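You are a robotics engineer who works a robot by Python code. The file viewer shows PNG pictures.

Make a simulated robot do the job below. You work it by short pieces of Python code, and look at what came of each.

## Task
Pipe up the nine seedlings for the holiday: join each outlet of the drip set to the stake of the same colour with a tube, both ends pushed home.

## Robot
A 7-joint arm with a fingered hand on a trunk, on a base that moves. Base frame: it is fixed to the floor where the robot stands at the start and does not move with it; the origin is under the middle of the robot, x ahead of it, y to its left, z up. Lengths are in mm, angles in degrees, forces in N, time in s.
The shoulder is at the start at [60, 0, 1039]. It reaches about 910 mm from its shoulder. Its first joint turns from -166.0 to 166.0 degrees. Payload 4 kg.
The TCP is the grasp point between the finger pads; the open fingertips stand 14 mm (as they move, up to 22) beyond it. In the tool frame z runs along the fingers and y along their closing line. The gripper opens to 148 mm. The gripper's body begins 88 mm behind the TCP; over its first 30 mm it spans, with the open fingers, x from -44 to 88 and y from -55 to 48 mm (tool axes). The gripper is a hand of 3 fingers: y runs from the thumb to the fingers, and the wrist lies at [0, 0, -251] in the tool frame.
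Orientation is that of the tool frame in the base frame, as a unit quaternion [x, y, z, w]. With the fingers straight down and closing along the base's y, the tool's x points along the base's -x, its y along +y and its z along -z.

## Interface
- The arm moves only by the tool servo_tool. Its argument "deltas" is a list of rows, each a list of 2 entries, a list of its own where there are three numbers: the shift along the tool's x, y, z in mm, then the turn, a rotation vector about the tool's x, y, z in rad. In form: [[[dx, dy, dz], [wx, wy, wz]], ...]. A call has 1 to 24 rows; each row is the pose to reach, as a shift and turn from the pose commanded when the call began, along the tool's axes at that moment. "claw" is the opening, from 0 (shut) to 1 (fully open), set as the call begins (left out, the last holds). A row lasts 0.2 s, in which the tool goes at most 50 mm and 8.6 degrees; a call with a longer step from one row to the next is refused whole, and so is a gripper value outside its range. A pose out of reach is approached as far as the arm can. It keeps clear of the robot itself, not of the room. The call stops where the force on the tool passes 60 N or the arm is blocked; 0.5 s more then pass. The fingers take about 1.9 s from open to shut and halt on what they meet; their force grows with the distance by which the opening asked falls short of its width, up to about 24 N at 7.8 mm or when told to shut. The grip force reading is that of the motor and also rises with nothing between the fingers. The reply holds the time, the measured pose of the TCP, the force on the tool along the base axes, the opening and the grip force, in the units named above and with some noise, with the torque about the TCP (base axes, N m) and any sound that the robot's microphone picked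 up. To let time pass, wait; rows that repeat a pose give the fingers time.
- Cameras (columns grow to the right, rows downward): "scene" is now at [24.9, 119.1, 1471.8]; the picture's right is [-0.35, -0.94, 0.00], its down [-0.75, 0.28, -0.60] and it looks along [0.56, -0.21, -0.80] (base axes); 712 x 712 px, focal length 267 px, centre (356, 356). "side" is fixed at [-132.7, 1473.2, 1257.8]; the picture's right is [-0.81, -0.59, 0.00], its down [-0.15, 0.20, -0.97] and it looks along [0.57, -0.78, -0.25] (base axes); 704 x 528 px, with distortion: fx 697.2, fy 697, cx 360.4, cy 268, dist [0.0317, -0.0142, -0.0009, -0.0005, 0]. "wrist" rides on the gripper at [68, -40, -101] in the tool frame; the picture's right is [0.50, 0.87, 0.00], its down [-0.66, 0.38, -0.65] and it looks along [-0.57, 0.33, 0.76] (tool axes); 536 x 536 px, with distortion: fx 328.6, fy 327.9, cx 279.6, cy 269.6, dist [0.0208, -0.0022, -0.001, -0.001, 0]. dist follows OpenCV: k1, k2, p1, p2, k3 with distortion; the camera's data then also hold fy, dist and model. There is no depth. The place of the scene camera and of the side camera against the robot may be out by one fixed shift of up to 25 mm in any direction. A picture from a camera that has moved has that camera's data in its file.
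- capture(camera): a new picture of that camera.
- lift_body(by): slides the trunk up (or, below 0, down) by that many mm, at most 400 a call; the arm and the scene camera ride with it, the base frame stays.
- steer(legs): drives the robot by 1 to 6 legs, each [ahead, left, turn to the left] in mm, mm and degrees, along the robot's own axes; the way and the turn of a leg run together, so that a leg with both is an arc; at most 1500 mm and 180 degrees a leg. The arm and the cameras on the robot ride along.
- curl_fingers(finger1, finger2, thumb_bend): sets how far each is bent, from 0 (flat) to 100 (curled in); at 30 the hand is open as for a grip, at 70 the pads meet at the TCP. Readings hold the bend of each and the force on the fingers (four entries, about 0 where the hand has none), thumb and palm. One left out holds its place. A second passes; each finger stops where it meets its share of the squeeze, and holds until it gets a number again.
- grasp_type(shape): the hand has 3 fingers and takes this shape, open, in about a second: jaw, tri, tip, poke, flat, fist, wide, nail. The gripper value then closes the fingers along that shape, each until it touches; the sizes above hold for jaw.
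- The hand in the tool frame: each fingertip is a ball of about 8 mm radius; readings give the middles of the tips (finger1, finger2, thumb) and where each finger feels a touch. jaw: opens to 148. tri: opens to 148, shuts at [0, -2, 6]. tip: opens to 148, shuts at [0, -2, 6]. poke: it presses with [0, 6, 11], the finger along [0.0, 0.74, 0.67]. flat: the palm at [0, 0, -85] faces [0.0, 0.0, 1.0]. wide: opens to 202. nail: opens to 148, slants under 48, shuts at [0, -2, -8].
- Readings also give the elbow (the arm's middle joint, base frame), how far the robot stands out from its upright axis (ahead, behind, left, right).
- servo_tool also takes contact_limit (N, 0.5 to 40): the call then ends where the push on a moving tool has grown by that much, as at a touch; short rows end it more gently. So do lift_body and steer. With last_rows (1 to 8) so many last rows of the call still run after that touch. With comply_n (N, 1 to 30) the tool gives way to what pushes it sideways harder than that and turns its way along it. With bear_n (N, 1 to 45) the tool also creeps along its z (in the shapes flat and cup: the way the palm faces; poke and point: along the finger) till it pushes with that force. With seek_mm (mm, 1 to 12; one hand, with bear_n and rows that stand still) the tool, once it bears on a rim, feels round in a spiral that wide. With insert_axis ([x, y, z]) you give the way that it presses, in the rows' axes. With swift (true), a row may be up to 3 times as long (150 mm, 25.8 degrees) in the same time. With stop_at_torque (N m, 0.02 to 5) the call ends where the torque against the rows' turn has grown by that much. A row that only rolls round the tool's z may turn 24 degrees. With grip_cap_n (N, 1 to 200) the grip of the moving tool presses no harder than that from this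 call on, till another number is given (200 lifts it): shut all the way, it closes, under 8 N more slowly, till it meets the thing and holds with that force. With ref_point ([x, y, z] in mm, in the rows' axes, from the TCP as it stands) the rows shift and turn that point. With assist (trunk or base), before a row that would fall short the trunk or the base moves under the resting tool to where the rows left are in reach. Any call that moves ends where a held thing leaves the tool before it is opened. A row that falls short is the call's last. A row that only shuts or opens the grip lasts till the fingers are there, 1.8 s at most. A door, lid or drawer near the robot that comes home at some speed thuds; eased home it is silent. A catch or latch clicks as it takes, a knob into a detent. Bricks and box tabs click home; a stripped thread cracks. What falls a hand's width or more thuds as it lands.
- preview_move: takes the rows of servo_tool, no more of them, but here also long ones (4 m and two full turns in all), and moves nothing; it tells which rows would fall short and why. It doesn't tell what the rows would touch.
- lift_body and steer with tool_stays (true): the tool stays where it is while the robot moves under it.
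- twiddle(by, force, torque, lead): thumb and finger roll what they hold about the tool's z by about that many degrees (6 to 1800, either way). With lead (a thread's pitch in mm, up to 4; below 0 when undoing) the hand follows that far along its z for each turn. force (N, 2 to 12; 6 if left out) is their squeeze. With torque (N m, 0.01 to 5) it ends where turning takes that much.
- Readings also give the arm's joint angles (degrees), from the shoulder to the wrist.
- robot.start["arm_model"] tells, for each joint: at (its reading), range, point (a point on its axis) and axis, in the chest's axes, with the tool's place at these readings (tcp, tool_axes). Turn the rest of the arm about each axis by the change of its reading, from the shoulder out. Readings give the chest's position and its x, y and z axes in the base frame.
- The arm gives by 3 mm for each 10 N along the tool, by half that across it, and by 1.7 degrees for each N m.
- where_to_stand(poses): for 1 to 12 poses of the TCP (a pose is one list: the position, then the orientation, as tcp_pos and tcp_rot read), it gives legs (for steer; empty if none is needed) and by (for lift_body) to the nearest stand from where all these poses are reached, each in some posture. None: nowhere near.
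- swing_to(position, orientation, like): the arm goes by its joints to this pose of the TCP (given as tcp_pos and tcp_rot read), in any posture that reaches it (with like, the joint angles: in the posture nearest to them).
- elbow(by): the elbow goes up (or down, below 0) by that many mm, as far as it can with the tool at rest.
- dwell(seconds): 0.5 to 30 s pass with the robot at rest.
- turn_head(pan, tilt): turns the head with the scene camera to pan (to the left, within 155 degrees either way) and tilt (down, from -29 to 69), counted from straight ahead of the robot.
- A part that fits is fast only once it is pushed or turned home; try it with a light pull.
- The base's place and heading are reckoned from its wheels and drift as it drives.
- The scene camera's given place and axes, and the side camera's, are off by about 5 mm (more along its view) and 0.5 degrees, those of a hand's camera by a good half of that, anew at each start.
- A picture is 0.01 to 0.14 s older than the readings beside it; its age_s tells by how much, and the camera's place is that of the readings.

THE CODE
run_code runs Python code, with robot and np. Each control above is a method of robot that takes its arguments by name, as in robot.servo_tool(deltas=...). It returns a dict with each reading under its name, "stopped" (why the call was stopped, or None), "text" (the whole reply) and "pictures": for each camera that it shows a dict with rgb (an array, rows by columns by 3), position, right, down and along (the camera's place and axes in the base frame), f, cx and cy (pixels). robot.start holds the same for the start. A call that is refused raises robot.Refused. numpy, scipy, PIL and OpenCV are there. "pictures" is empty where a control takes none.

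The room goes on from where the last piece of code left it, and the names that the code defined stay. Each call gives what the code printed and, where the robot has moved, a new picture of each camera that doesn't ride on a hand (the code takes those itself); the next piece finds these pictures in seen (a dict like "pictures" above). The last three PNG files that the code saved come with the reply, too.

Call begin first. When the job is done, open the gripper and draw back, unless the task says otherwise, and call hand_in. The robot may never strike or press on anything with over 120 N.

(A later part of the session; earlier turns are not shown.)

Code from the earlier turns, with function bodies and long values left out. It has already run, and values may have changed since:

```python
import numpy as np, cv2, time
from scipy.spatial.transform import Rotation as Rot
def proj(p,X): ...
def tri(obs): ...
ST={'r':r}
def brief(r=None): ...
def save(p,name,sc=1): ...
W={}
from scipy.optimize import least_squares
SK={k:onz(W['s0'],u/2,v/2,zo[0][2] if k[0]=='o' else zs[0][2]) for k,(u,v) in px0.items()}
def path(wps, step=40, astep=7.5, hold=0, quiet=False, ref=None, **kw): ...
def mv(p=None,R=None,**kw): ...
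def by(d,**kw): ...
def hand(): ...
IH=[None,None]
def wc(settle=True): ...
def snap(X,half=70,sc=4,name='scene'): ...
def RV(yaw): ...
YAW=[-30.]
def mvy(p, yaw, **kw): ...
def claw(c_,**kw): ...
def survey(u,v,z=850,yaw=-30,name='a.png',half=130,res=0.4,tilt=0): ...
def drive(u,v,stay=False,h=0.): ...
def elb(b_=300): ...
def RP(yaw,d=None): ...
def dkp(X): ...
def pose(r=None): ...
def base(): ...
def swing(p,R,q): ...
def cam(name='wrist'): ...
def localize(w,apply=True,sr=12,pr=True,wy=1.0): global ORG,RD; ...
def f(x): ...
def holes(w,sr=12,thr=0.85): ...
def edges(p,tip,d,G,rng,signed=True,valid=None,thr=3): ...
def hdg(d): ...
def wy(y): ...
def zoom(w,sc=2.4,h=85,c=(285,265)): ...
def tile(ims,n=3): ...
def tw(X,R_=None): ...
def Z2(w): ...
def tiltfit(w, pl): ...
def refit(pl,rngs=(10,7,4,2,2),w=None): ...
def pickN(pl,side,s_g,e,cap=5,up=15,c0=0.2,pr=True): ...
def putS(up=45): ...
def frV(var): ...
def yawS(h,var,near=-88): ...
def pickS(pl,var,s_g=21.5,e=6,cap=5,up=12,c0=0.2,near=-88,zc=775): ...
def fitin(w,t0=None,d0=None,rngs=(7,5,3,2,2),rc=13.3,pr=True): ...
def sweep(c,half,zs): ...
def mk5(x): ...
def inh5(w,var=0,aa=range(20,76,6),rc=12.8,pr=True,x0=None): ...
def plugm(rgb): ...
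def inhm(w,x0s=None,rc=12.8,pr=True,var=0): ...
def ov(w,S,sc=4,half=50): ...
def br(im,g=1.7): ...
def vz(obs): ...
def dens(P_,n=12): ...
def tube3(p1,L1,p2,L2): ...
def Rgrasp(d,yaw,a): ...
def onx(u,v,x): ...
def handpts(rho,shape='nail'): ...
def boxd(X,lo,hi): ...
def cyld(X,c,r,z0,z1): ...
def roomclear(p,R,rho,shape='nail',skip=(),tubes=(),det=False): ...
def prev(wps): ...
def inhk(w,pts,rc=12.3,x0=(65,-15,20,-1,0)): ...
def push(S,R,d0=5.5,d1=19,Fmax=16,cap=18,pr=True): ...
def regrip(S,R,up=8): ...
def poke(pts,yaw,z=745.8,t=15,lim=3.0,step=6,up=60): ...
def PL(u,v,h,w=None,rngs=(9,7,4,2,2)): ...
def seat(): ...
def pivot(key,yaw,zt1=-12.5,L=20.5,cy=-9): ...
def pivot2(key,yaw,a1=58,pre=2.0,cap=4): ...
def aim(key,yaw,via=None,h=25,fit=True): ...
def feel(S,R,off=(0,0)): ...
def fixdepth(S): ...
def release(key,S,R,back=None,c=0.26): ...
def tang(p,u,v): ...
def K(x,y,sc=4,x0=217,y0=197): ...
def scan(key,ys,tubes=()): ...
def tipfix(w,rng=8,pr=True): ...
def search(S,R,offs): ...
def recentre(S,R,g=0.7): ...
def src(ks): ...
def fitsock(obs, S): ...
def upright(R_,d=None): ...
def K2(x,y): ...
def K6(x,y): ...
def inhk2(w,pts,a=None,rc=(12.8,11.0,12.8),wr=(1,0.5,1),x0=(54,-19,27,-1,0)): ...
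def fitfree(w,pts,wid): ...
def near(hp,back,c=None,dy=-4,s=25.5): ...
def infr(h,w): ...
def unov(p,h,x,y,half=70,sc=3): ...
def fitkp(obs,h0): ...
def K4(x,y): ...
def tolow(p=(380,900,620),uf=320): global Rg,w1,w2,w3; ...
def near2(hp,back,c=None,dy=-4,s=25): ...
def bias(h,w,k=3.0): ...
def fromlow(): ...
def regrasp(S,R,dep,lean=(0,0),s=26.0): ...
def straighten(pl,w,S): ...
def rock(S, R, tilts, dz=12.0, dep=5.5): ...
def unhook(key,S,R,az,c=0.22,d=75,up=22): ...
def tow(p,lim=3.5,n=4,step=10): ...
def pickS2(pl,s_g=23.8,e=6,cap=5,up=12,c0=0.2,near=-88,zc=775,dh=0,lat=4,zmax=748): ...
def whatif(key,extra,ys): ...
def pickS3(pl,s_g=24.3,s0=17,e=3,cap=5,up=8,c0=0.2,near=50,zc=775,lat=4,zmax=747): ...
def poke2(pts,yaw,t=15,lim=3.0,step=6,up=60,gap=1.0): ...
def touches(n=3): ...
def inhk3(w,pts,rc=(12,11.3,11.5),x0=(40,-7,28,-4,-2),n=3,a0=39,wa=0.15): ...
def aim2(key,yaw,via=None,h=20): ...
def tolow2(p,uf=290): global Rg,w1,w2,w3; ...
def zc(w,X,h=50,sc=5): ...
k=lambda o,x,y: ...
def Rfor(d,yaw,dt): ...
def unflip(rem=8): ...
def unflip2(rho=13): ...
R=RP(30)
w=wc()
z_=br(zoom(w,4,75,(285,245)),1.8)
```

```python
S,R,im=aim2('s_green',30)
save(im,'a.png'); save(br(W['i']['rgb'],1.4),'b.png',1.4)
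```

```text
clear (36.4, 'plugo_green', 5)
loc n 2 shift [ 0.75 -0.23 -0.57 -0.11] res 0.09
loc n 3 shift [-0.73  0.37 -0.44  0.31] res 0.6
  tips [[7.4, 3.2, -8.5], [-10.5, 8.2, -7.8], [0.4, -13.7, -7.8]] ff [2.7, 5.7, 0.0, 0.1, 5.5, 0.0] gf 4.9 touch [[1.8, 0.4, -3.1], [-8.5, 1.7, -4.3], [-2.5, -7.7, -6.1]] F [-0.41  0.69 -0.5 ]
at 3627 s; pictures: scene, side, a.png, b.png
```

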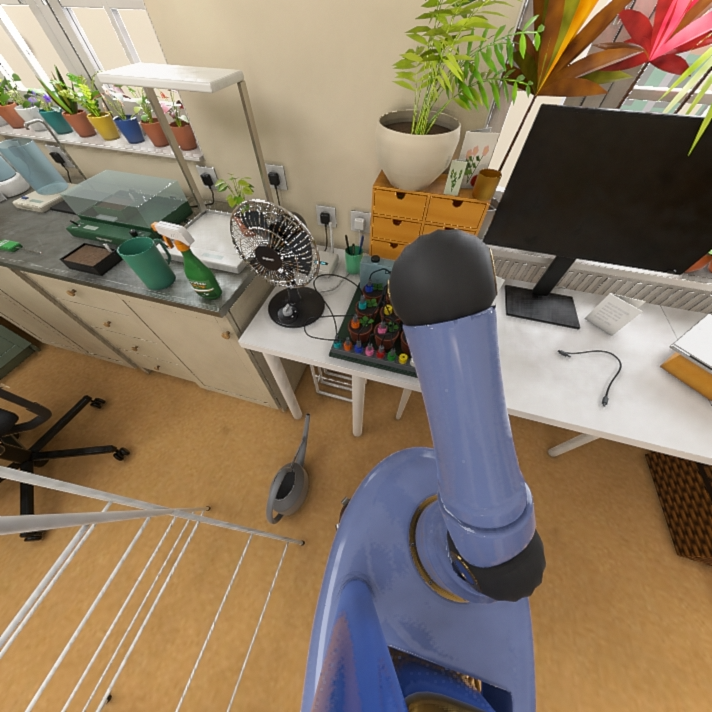

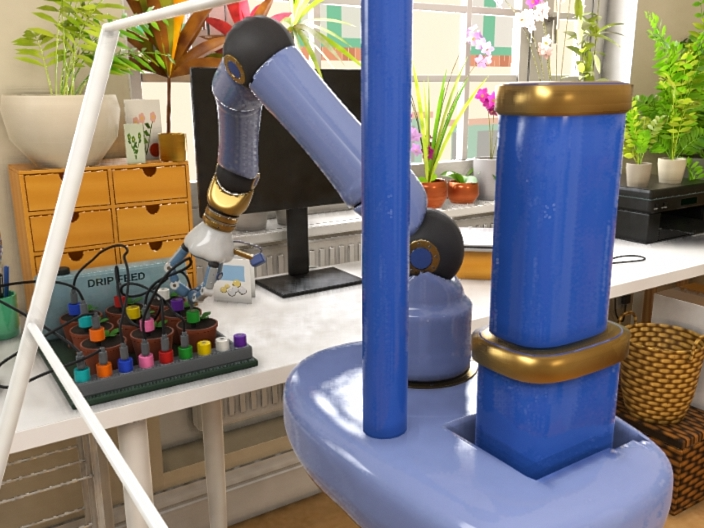

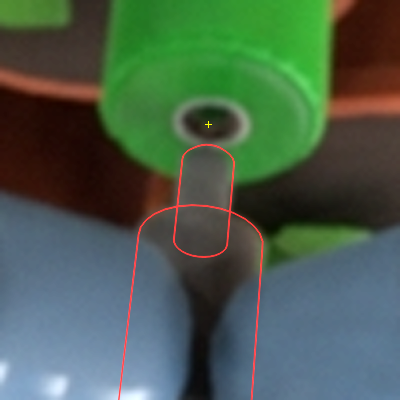

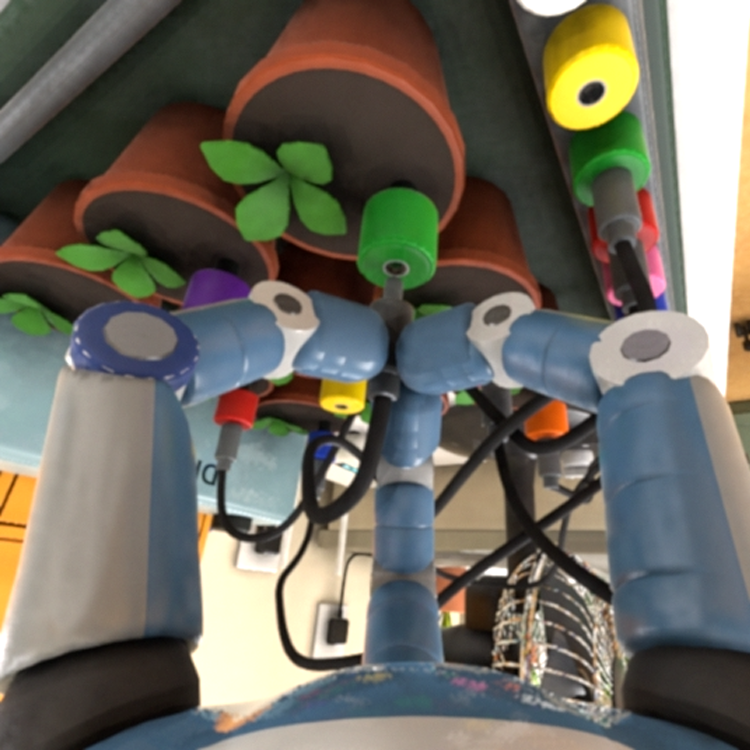

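```python
e,im=feel(S,R); hand(); save(im,'a.png')
```

```text
t 3629.9 pos [556.09 920.88 861.36] F [-0.97 -0.53  0.2 ] w 7.1 gf 5.9 q [-48, 38, -49, 112, -110, -45, 17] stop stopped in row 10: the force on the tool changed by as much as was asked; the commanded pose now lies on the row's line, as far along as the tool got 
tip [ 1.33 -0.34 -3.06] F [-0.97 -0.53  0.2 ]
  tips [[7.4, 3.2, -8.5], [-10.1, 8.1, -8.6], [-0.5, -14.0, -8.4]] ff [4.6, 4.4, 0.0, 0.1, 5.3, 0.0] gf 4.3 touch [[3.6, -0.2, -2.6], [-8.3, 2.5, -6.3], [-1.1, -9.3, -4.8]] F [-0.82 -1.12 -1.6 ]
at 3630 s; pictures: scene, side, a.png
```

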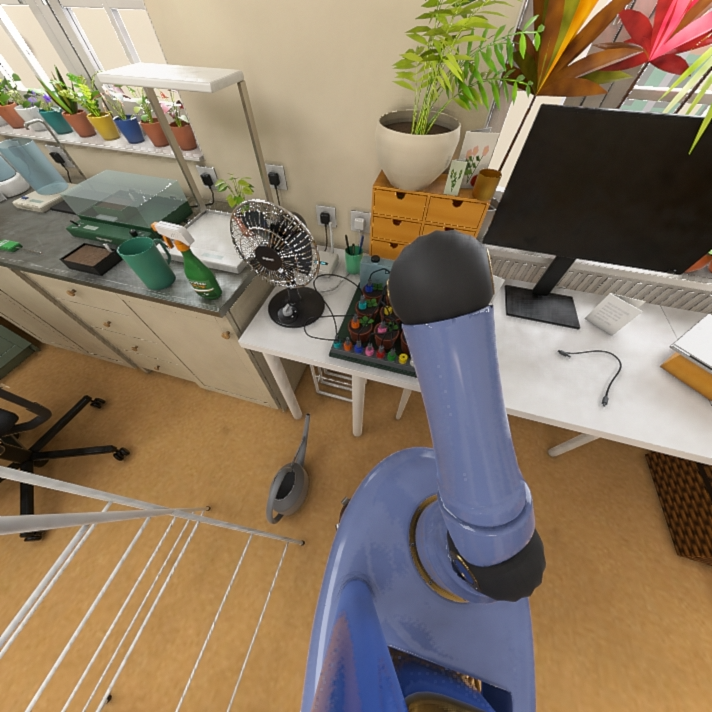

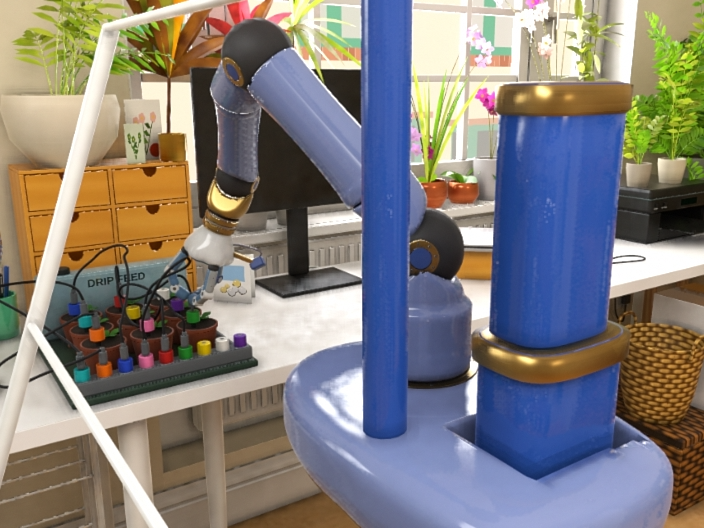

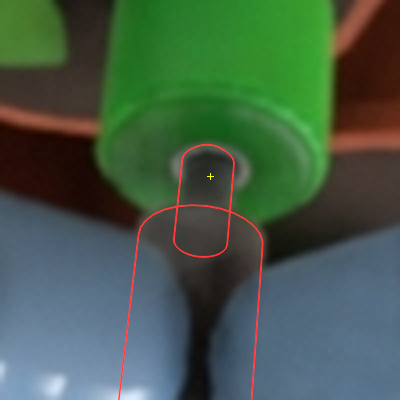

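```python
recentre(S,R)
ok=push(S,R,cap=14)
w=wc(); save(tile([br(ov(w,S),1.6),br(zoom(w,2.4,85,(285,255)),1.6)],2),'a.png')
```

```text
['heard: snap']
snap [(5.5, -3.4, 3.5), (7.0, -4.5, 4.5), (8.5, -4.8, 6.6), (10.0, -5.7, 9.3), (11.5, -7.4, 10.9), (13.0, -11.1, 8.7), (14.5, -9.8, 8.3), (16.0, -12.0, 10.5)] F [-1.12 -1.69 10.5 ]
  tips [[6.8, 3.2, -10.1], [-9.5, 7.8, -7.3], [0.1, -13.4, -8.0]] ff [14.0, 16.5, 0.0, 0.0, 15.7, 0.1] gf 13.5 touch [[1.3, 0.0, -2.8], [-7.8, 3.4, -3.5], [-1.6, -8.7, -1.9]] F [-1.12 -1.69 10.5 ]
at 3636 s; pictures: scene, side, a.png
```

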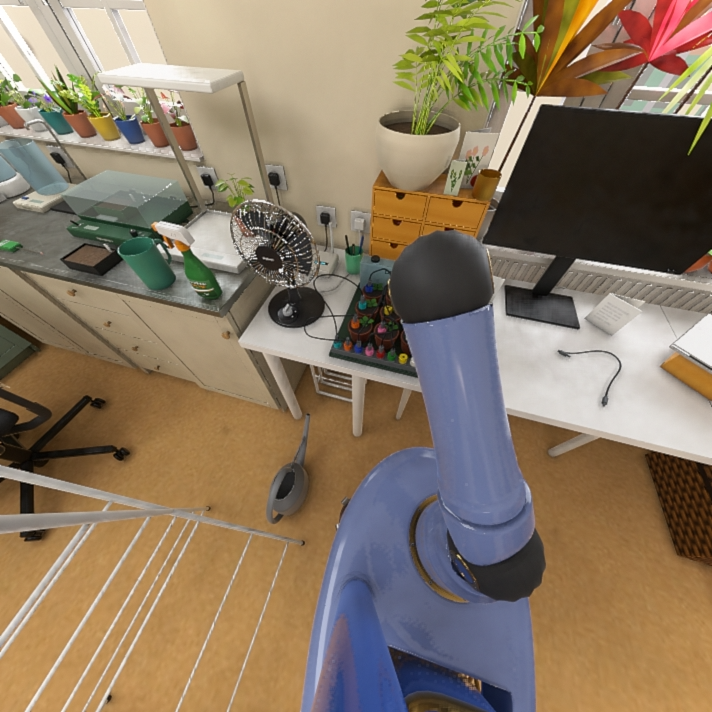

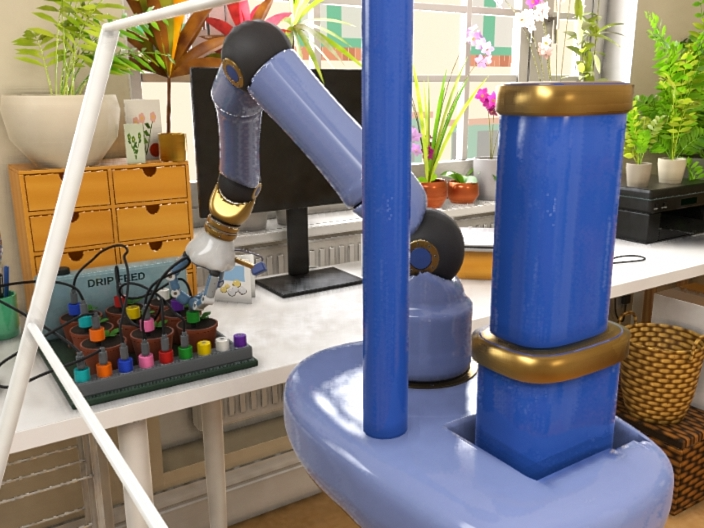

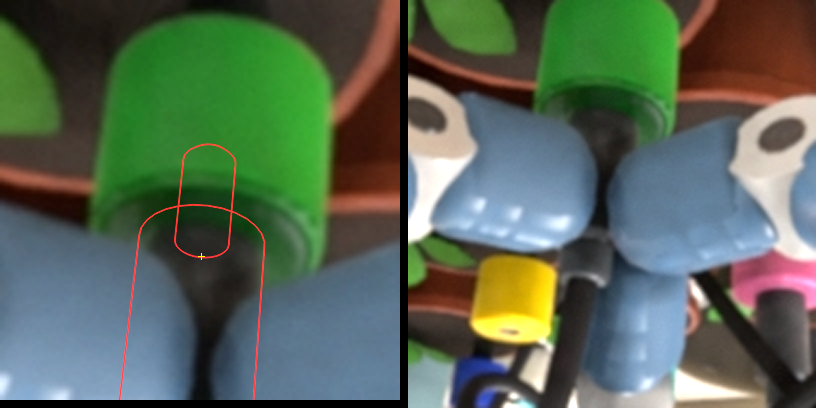

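```python
unhook('s_green',S,R,az=205)
brief(); hand()
```

```text
t 3647.7 pos [452.08 876.19 963.56] F [ 0.69 -0.57  0.6 ] w 32.8 gf 0.0 q [-79, 3, -75, 128, -147, -37, 42] stop None 
  tips [[21.5, 11.5, -8.2], [-21.7, 11.9, -8.1], [0.3, -23.9, -7.7]] ff [0.0, 0.0, 0.0, 0.0, 0.1, 0.1] gf 0.0 touch None F [ 0.69 -0.57  0.6 ]
at 3648 s; pictures: scene, side, a.png, b.png
```

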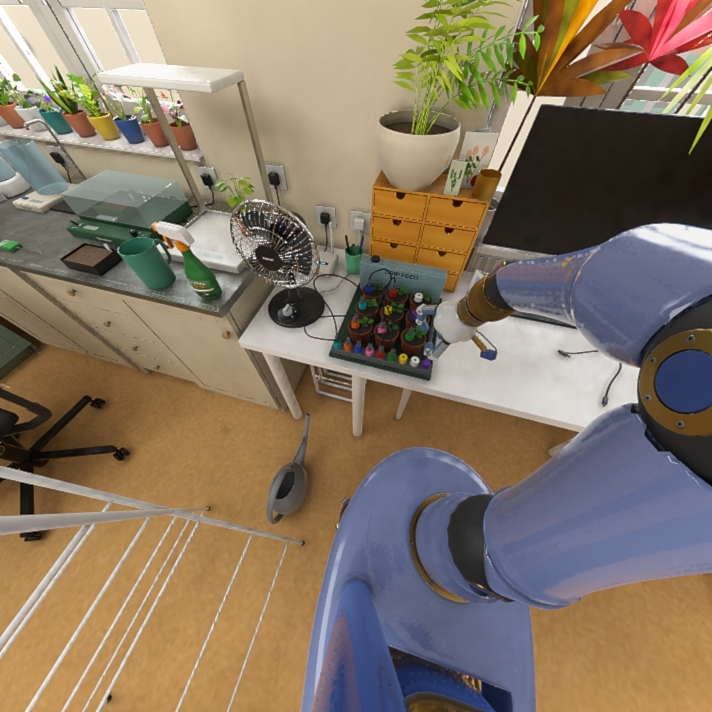

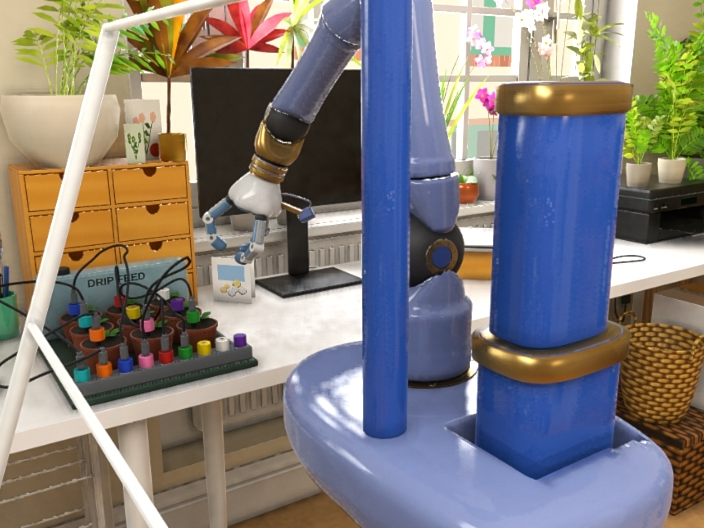

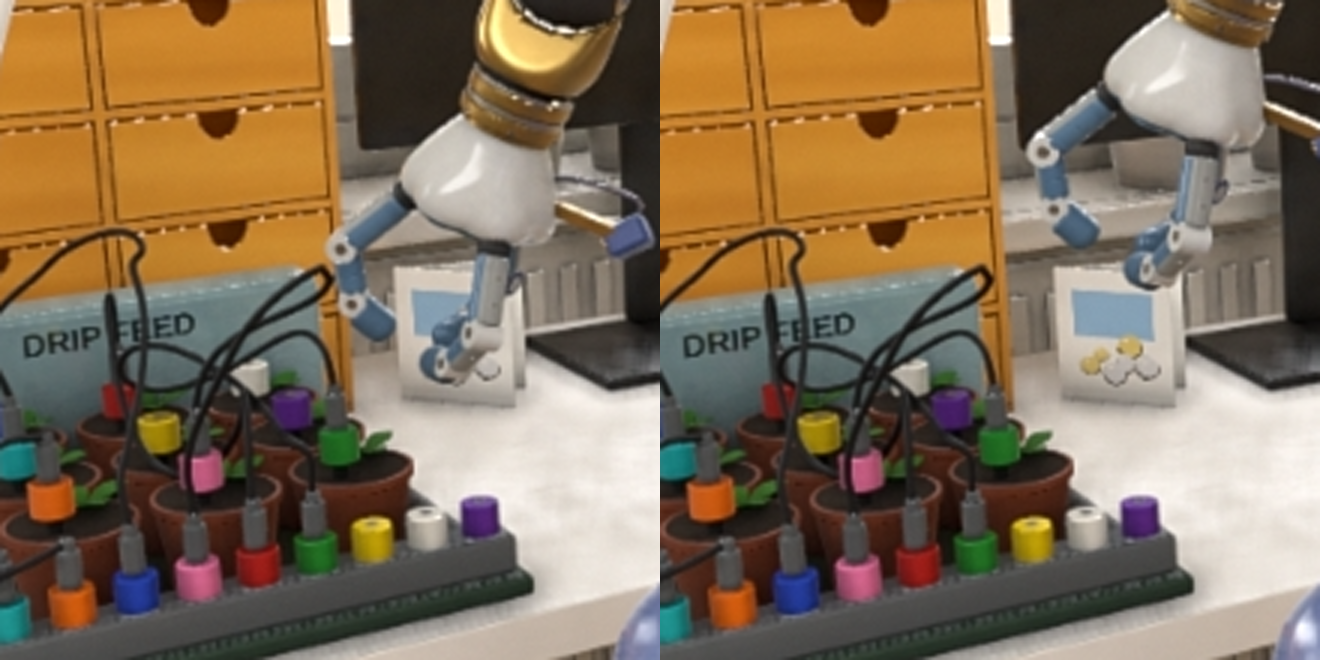

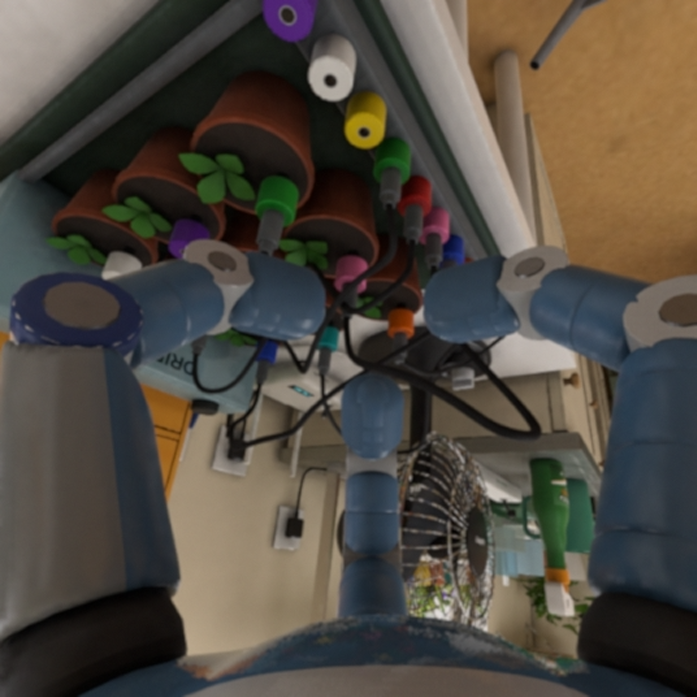

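```python
r=by([0,-80,20],step=20,contact_limit=5,quiet=True)
r=mv([480,700,990],RV(30)); YAW[0]=30
print(base())
```

```text
t 3652.8 pos [477.09 699.7  993.66] F [-0.62  0.17 -0.6 ] w 32.8 gf 0.1 q [-46, 27, -73, 104, -152, -70, 27] stop None 
(array([ 11.62, 761.66]), 1.6528399188213)
at 3653 s; pictures: scene, side
```

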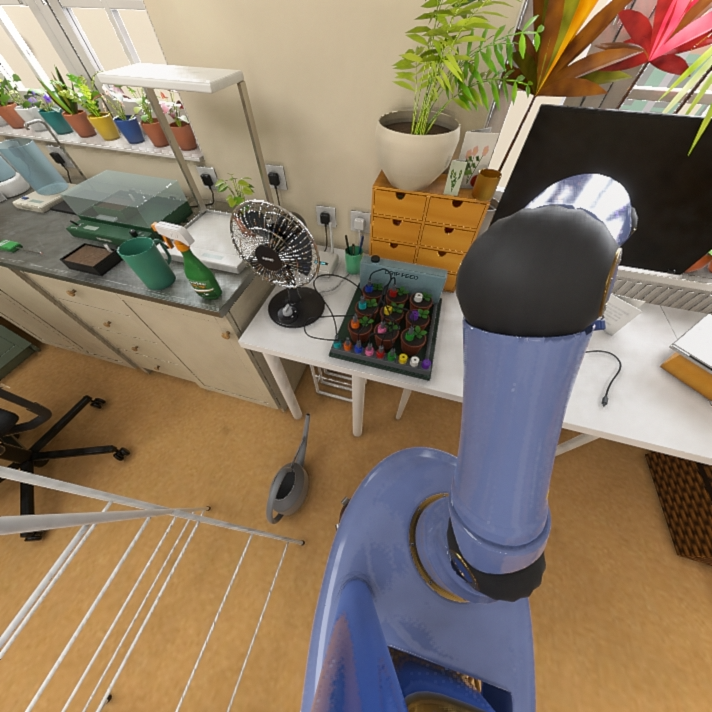

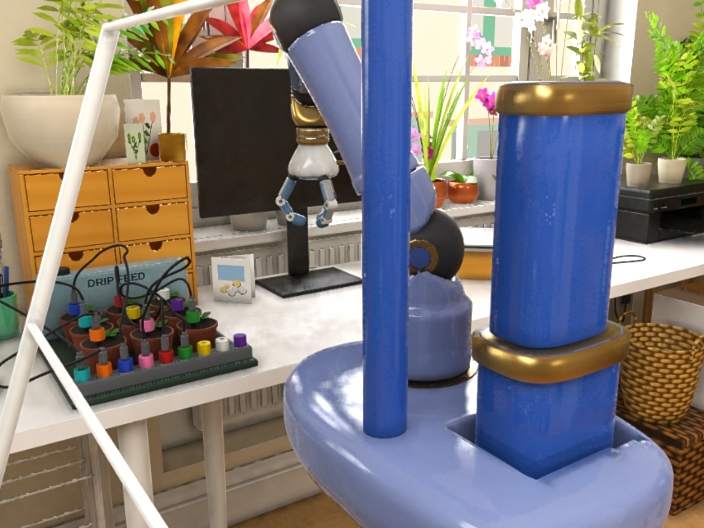

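```python
drive(36,716,stay=True); elb(200)
print(dkp(ST['r']['elbow']))
try:
    unflip()
except robot.Refused as ex:
    print('refused',ex)
brief()
```

```text
base (array([ 34.27, 710.45]), 1.7528399188213015) None
t 3655.8 pos [477.48 699.55 992.56] F [-0.06 -0.36 -0.4 ] w 32.8 gf 0.0 q [-58, 19, -73, 110, -160, -66, 40] stop None 
[ 185.25  801.69 1345.76]
t 3659.4 pos [ 676.44  630.9  1111.66] F [ 0.05  0.13 -1.  ] w 32.8 gf 0.2 q [-61, 22, -79, 110, -132, -11, 14] stop None 
t 3660.0 pos [ 682.35  629.12 1120.56] F [-0.76 -0.77 -0.4 ] w 32.8 gf 0.1 q [-61, 21, -78, 110, -131, -8, 14] stop None 
t 3663.5 pos [ 682.15  629.58 1120.56] F [-0.62  0.93  0.5 ] w 32.8 gf 0.2 q [-61, 21, -77, 110, 42, 7, -160] stop None 
t 3667.2 pos [478.11 699.6  995.26] F [-0.19  0.68 -0.6 ] w 32.8 gf 0.0 q [-61, 22, -78, 110, 23, 67, -144] stop None 
t 3667.2 pos [478.11 699.6  995.26] F [-0.19  0.68 -0.6 ] w 32.8 gf 0.0 q [-61, 22, -78, 110, 23, 67, -144] stop None
at 3667 s; pictures: scene, side
```

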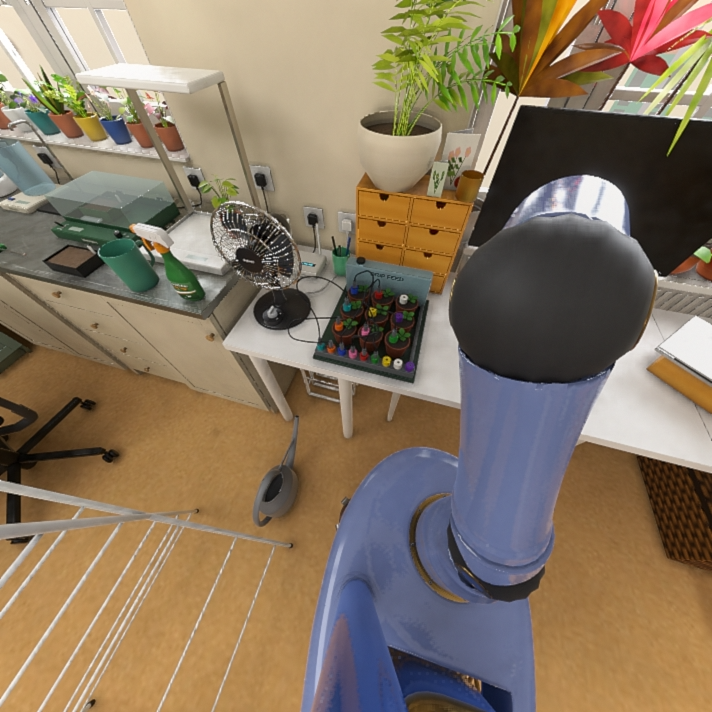

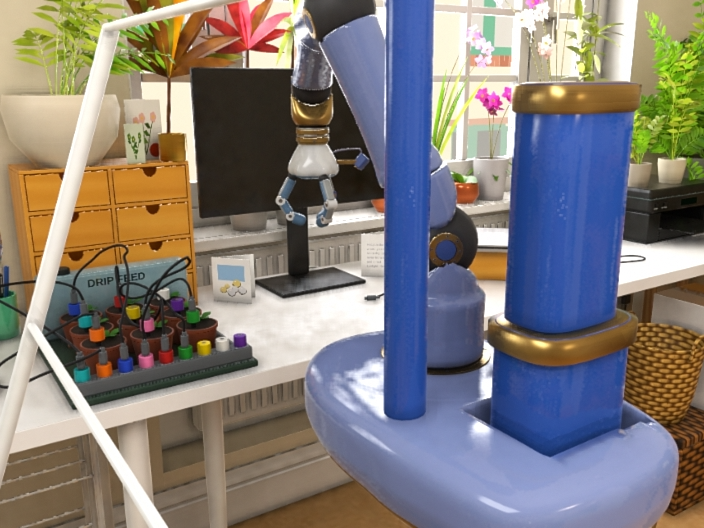

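```python
drive(100,750,stay=True)
mvy([620,830,1020],50,claw=0.9,quiet=True); claw(0.9); wa=wc(); localize(wa); wa=wc()
mvy([700,850,1010],70,quiet=True); wb=wc()
mvy([560,860,1020],30,quiet=True); wc_=wc(); brief()
save(br(wa['rgb'],1.5),'a.png',1.7); save(br(wb['rgb'],1.5),'b.png',1.7); save(br(wc_['rgb'],1.5),'c.png',1.7)
```

```text
base (array([ 98.7, 749.8]), 1.5528399188212987) None
loc n 5 shift [-1.08 -0.19  0.9   0.42] res 0.36
t 3676.9 pos [ 559.47  860.69 1018.86] F [-0.6   0.39  0.6 ] w 133.4 gf 0.0 q [-71, 26, -74, 101, 26, 74, -128] stop None
at 3677 s; pictures: scene, side, a.png, b.png, c.png
```

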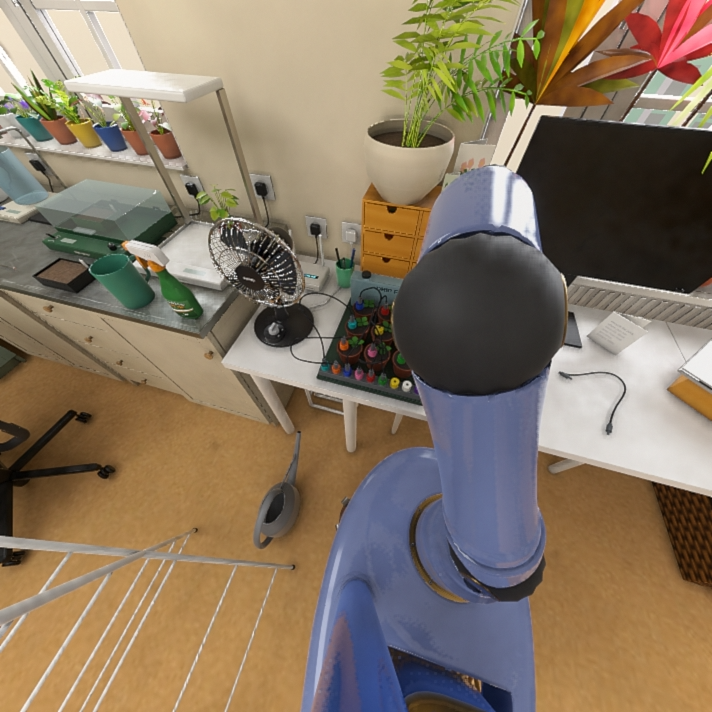

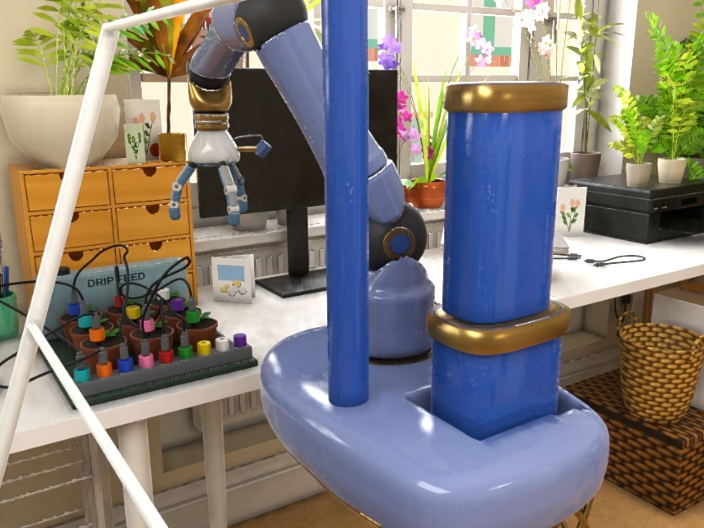

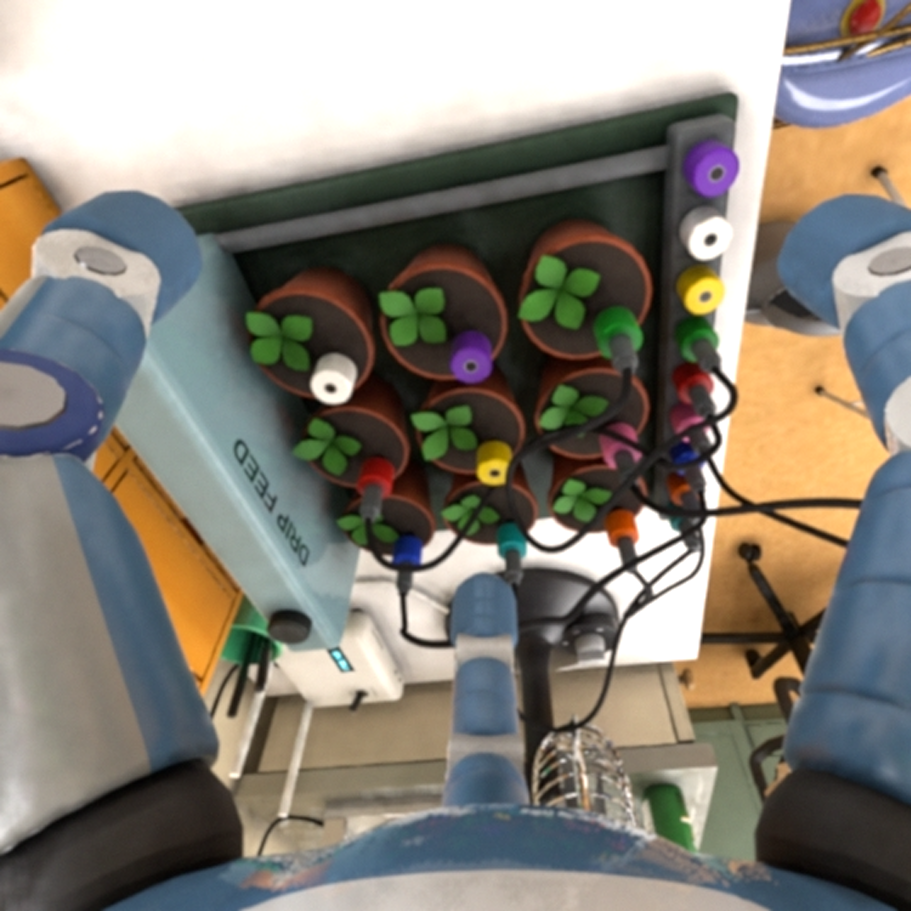

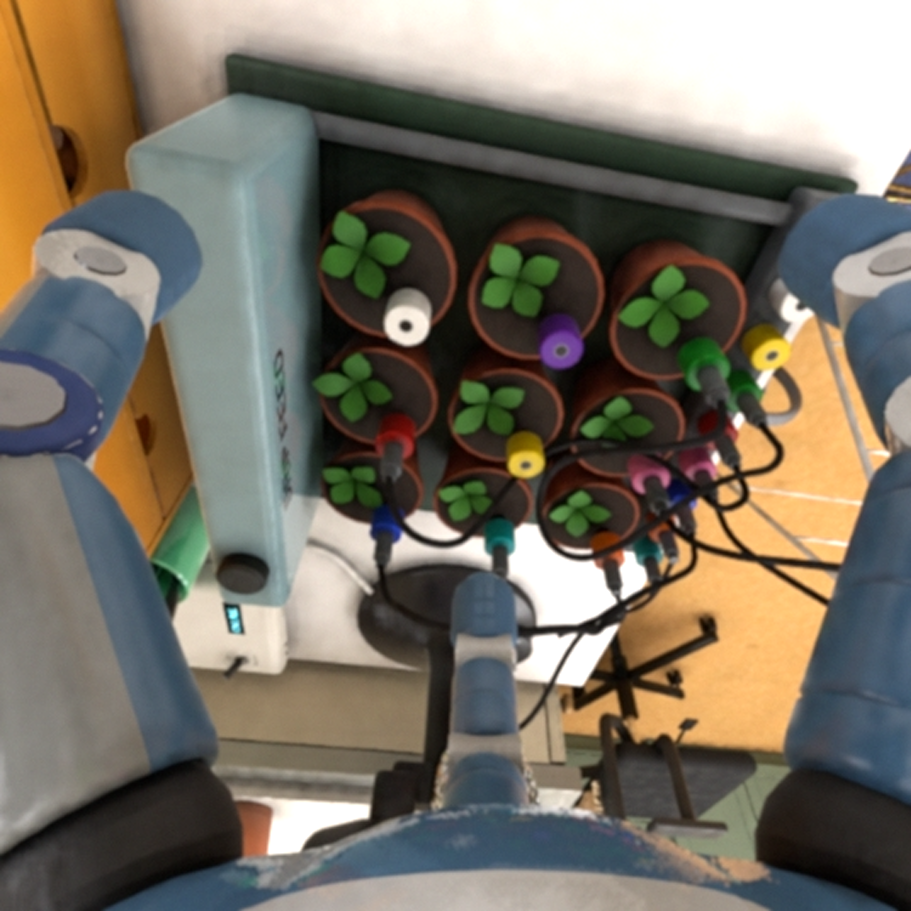

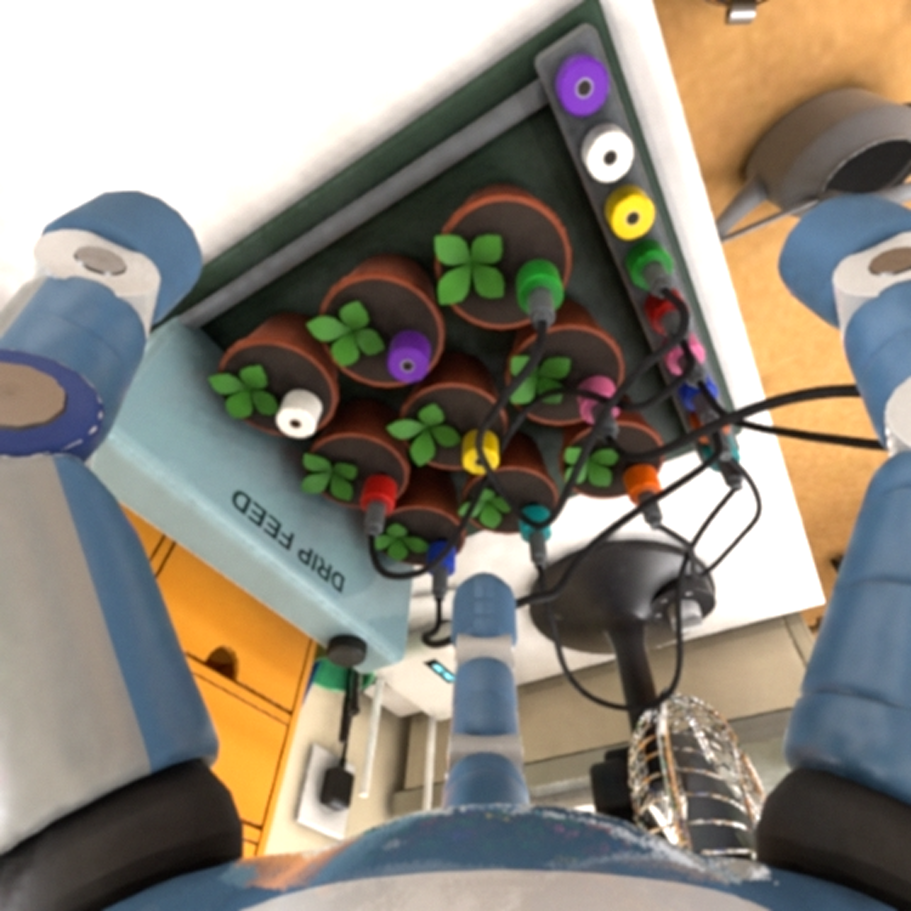

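```python
f17=lambda L:[((x+0.5)/1.7-0.5,(y+0.5)/1.7-0.5) for x,y in L]
La=f17([(628,372),(626,395),(605,415),(560,435),(525,455),(510,480),(513,515),(530,542),(555,549),(580,530),(620,495),(660,455),(700,428),(728,412),(735,392),(718,368)])
Lb=f17([(722,405),(715,430),(680,444),(620,447),(570,458),(545,485),(543,520),(560,548),(590,556),(620,545),(660,520),(710,487),(760,470),(780,452),(765,425)])
Lc=f17([(542,325),(538,350),(515,385),(490,415),(479,445),(490,475),(515,510),(540,526),(555,515),(580,465),(605,415),(635,378),(670,350),(688,318),(668,290)])
import inspect
def tube3b(views,p0,p1,n=16,Lt=300):
    # fit a polyline with n points to the traced curves in all views
    Ds=[(p,np.array(dens(L))) for p,L in views]
    # init by arclength fraction
    def at(D,t):
        s=np.r_[0,np.cumsum(np.linalg.norm(np.diff(D,axis=0),axis=1))]; return np.array([np.interp(t*s[-1],s,D[:,0]),np.interp(t*s[-1],s,D[:,1])])
    X0=np.array([tri([(p,*at(D,t)) for p,D in Ds])[0] for t in np.linspace(0,1,n)])
    def f(x):
        X=x.reshape(-1,3); out=[]
        for p,D in Ds:
            uv=proj(p,X)
            for i,q in enumerate(uv):
                t=i/(n-1); m=len(D); lo=int(max(0,(t-0.2)*m)); hi=int(min(m,(t+0.2)*m+1))
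                out.append(np.linalg.norm(D[lo:hi]-q,axis=1).min())
        dl=np.linalg.norm(np.diff(X,axis=0),axis=1)
        return np.r_[out,0.3*(dl-dl.mean()),0.05*np.diff(X,2,axis=0).ravel(),X[0]-p0,X[-1]-p1]
    so=least_squares(f,X0.ravel(),max_nfev=60); X=so.x.reshape(-1,3); print('res',np.abs(so.fun[:n*len(Ds)]).max(),'len',np.linalg.norm(np.diff(X,axis=0),axis=1).sum()); return X
TGn=tube3b([(wa,La),(wb,Lb),(wc_,Lc)],SK['s_green']+[0,0,28],SK['o_green']+[0,0,28])
print(TGn.round(0)); print(SK['s_yellow'],SK['s_pink'],SK['s_red'],SK['s_teal'])
```

```text
res 1.5853728725037466 len 353.3200970494923
[[ 560.  920.  867.]
 [ 568.  923.  886.]
 [ 589.  934.  890.]
 [ 605.  949.  879.]
 [ 621.  968.  867.]
 [ 633.  994.  863.]
 [ 632. 1019.  871.]
 [ 619. 1029.  885.]
 [ 600. 1020.  892.]
 [ 582. 1004.  890.]
 [ 565.  991.  883.]
 [ 549.  982.  874.]
 [ 531.  979.  862.]
 [ 510.  978.  850.]
 [ 495.  965.  844.]
 [ 497.  958.  823.]]
[ 643.97 1005.88  838.7 ] [ 557.99 1005.58  838.7 ] [ 730.1 1005.9  838.7] [ 643.65 1092.01  838.7 ]
at 3677 s; pictures: none, as the robot has not moved
```

```python
mvy([560,740,1000],0,quiet=True)
drive(80,380)
brief()
survey(600,360,z=900,yaw=-20,half=190,res=0.5)
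save(br(W['a']['rgb'],1.2),'b.png',1.3); brief()
```

```text
base (array([ 80.58, 379.44]), 0.7343910942797187) None
t 3681.8 pos [ 543.58  359.8  1002.06] F [ 0.09 -0.72 -0.2 ] w 133.4 gf 0.2 q [-58, 28, -80, 105, 29, 72, -119] stop None 
t 3684.2 pos [526.55 349.77 898.76] F [ 0.38 -0.38 -1.  ] w 117.6 gf 0.0 q [-52, 37, -74, 117, 42, 59, -112] stop None
at 3684 s; pictures: scene, side, a.png, b.png
```

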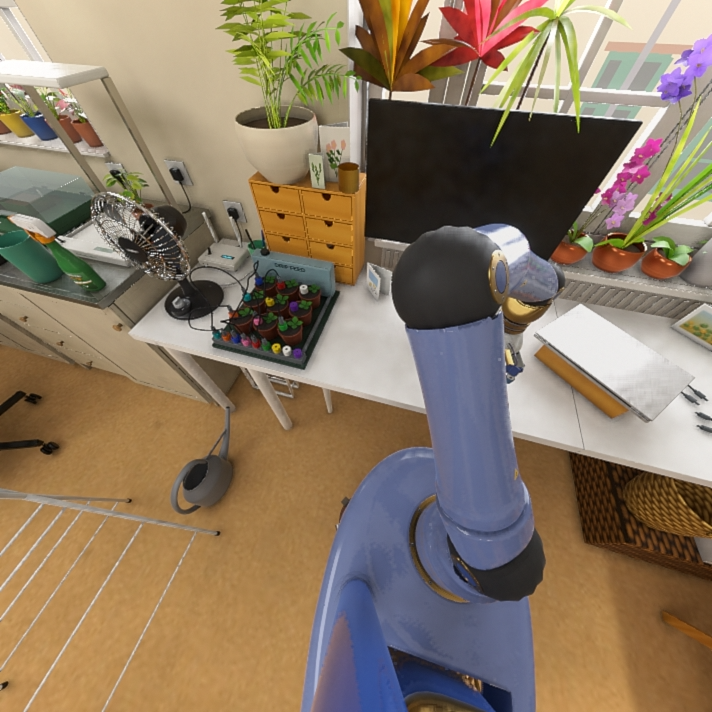

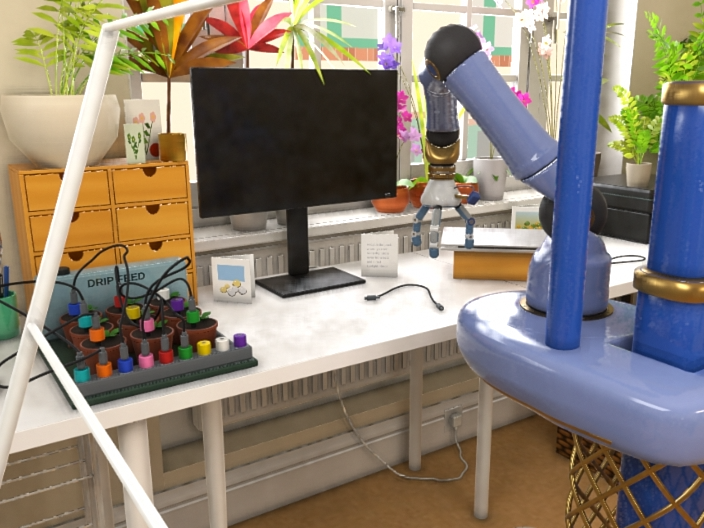

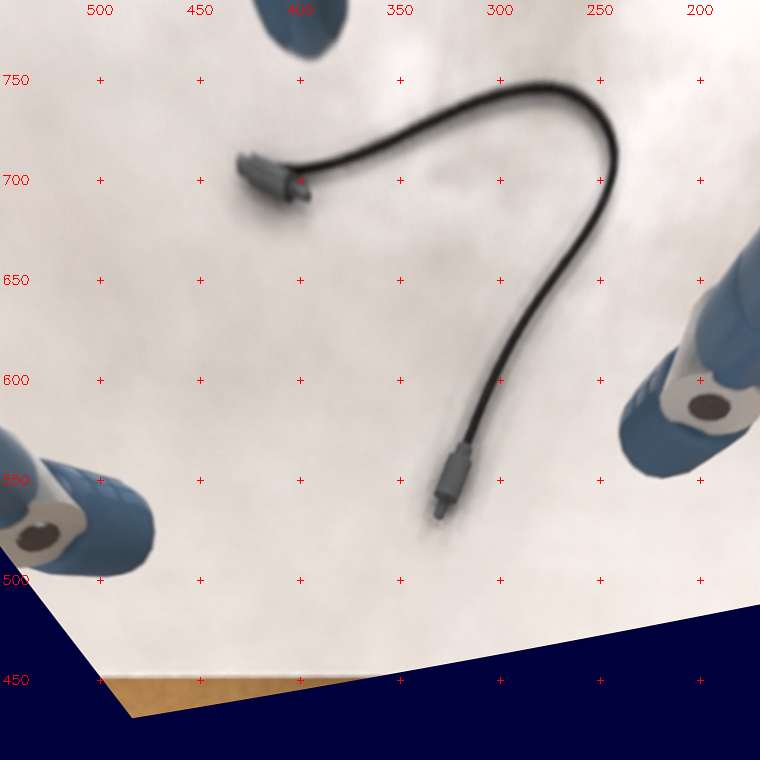

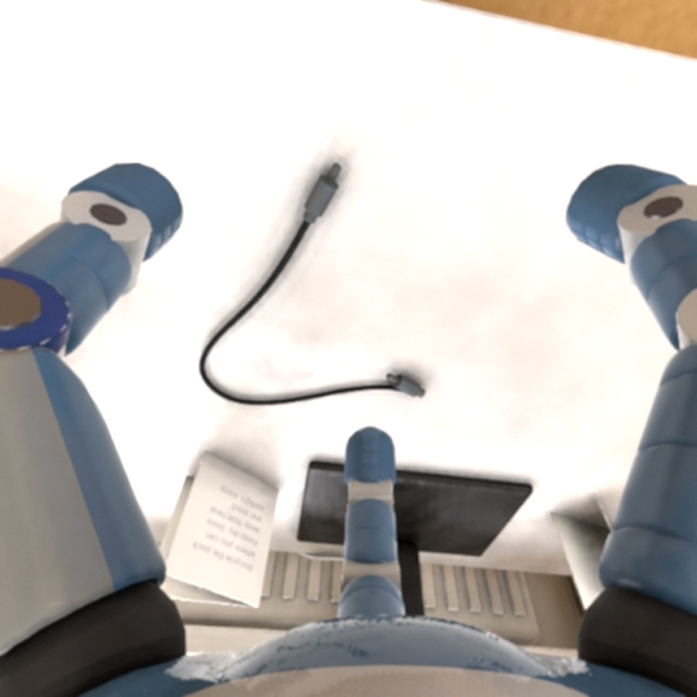

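```python
print(ST['r']['shape'])
pl=PL(531,331,160)
ok=pickS2(pl,s_g=24.2,c0=0.2,near=-20); print(ok)
if ok: save(br(seat(),1.4),'a.png')
```

```text
nail
plug [531.18 331.35 742.4 ] 158.8 (0.01, [73])
refit [0.71 0.74 0.  ] 158.5 (0.24, [123])
t 3693.2 pos [556.61 328.18 734.46] F [-1.52 -1.52  0.4 ] w 29.2 gf 0.2 q [-30, 58, -51, 108, 59, 53, -122] stop stopped in row 16: the force on the tool changed by as much as was asked; the commanded pose now lies on the row's line, as far along as the tool got 
z1 742.3971685551141
  tips [[20.0, 11.8, -7.3], [-19.3, 11.3, -7.8], [0.3, -22.9, -8.3]] ff [0.1, 1.0, 0.0, 0.0, 0.1, 0.0] gf 0.2 touch [None, [-20.2, 10.8, -0.9], None] F [-1.52 -1.52  0.4 ]
  tips [[13.5, 7.8, -9.1], [-12.5, 5.8, -8.8], [0.0, -16.2, -9.7]] ff [2.7, 3.1, 0.0, 0.0, 3.9, 0.0] gf 5.4 touch [[12.0, 0.6, -5.3], [-8.7, 2.7, -8.1], [-0.5, -9.9, -6.4]] F [-0.09 -0.04  0.6 ]
True
  tips [[13.4, 6.4, -8.5], [-12.5, 5.8, -8.8], [0.0, -16.2, -9.7]] ff [8.0, 7.9, 0.0, 0.0, 11.2, 0.0] gf 12.5 touch [[11.1, 1.5, -3.6], [-9.1, 1.0, -6.2], [0.2, -11.1, -7.2]] F [ 0.18  0.84 -0.8 ]
at 3700 s; pictures: scene, side, p.png, a.png
```

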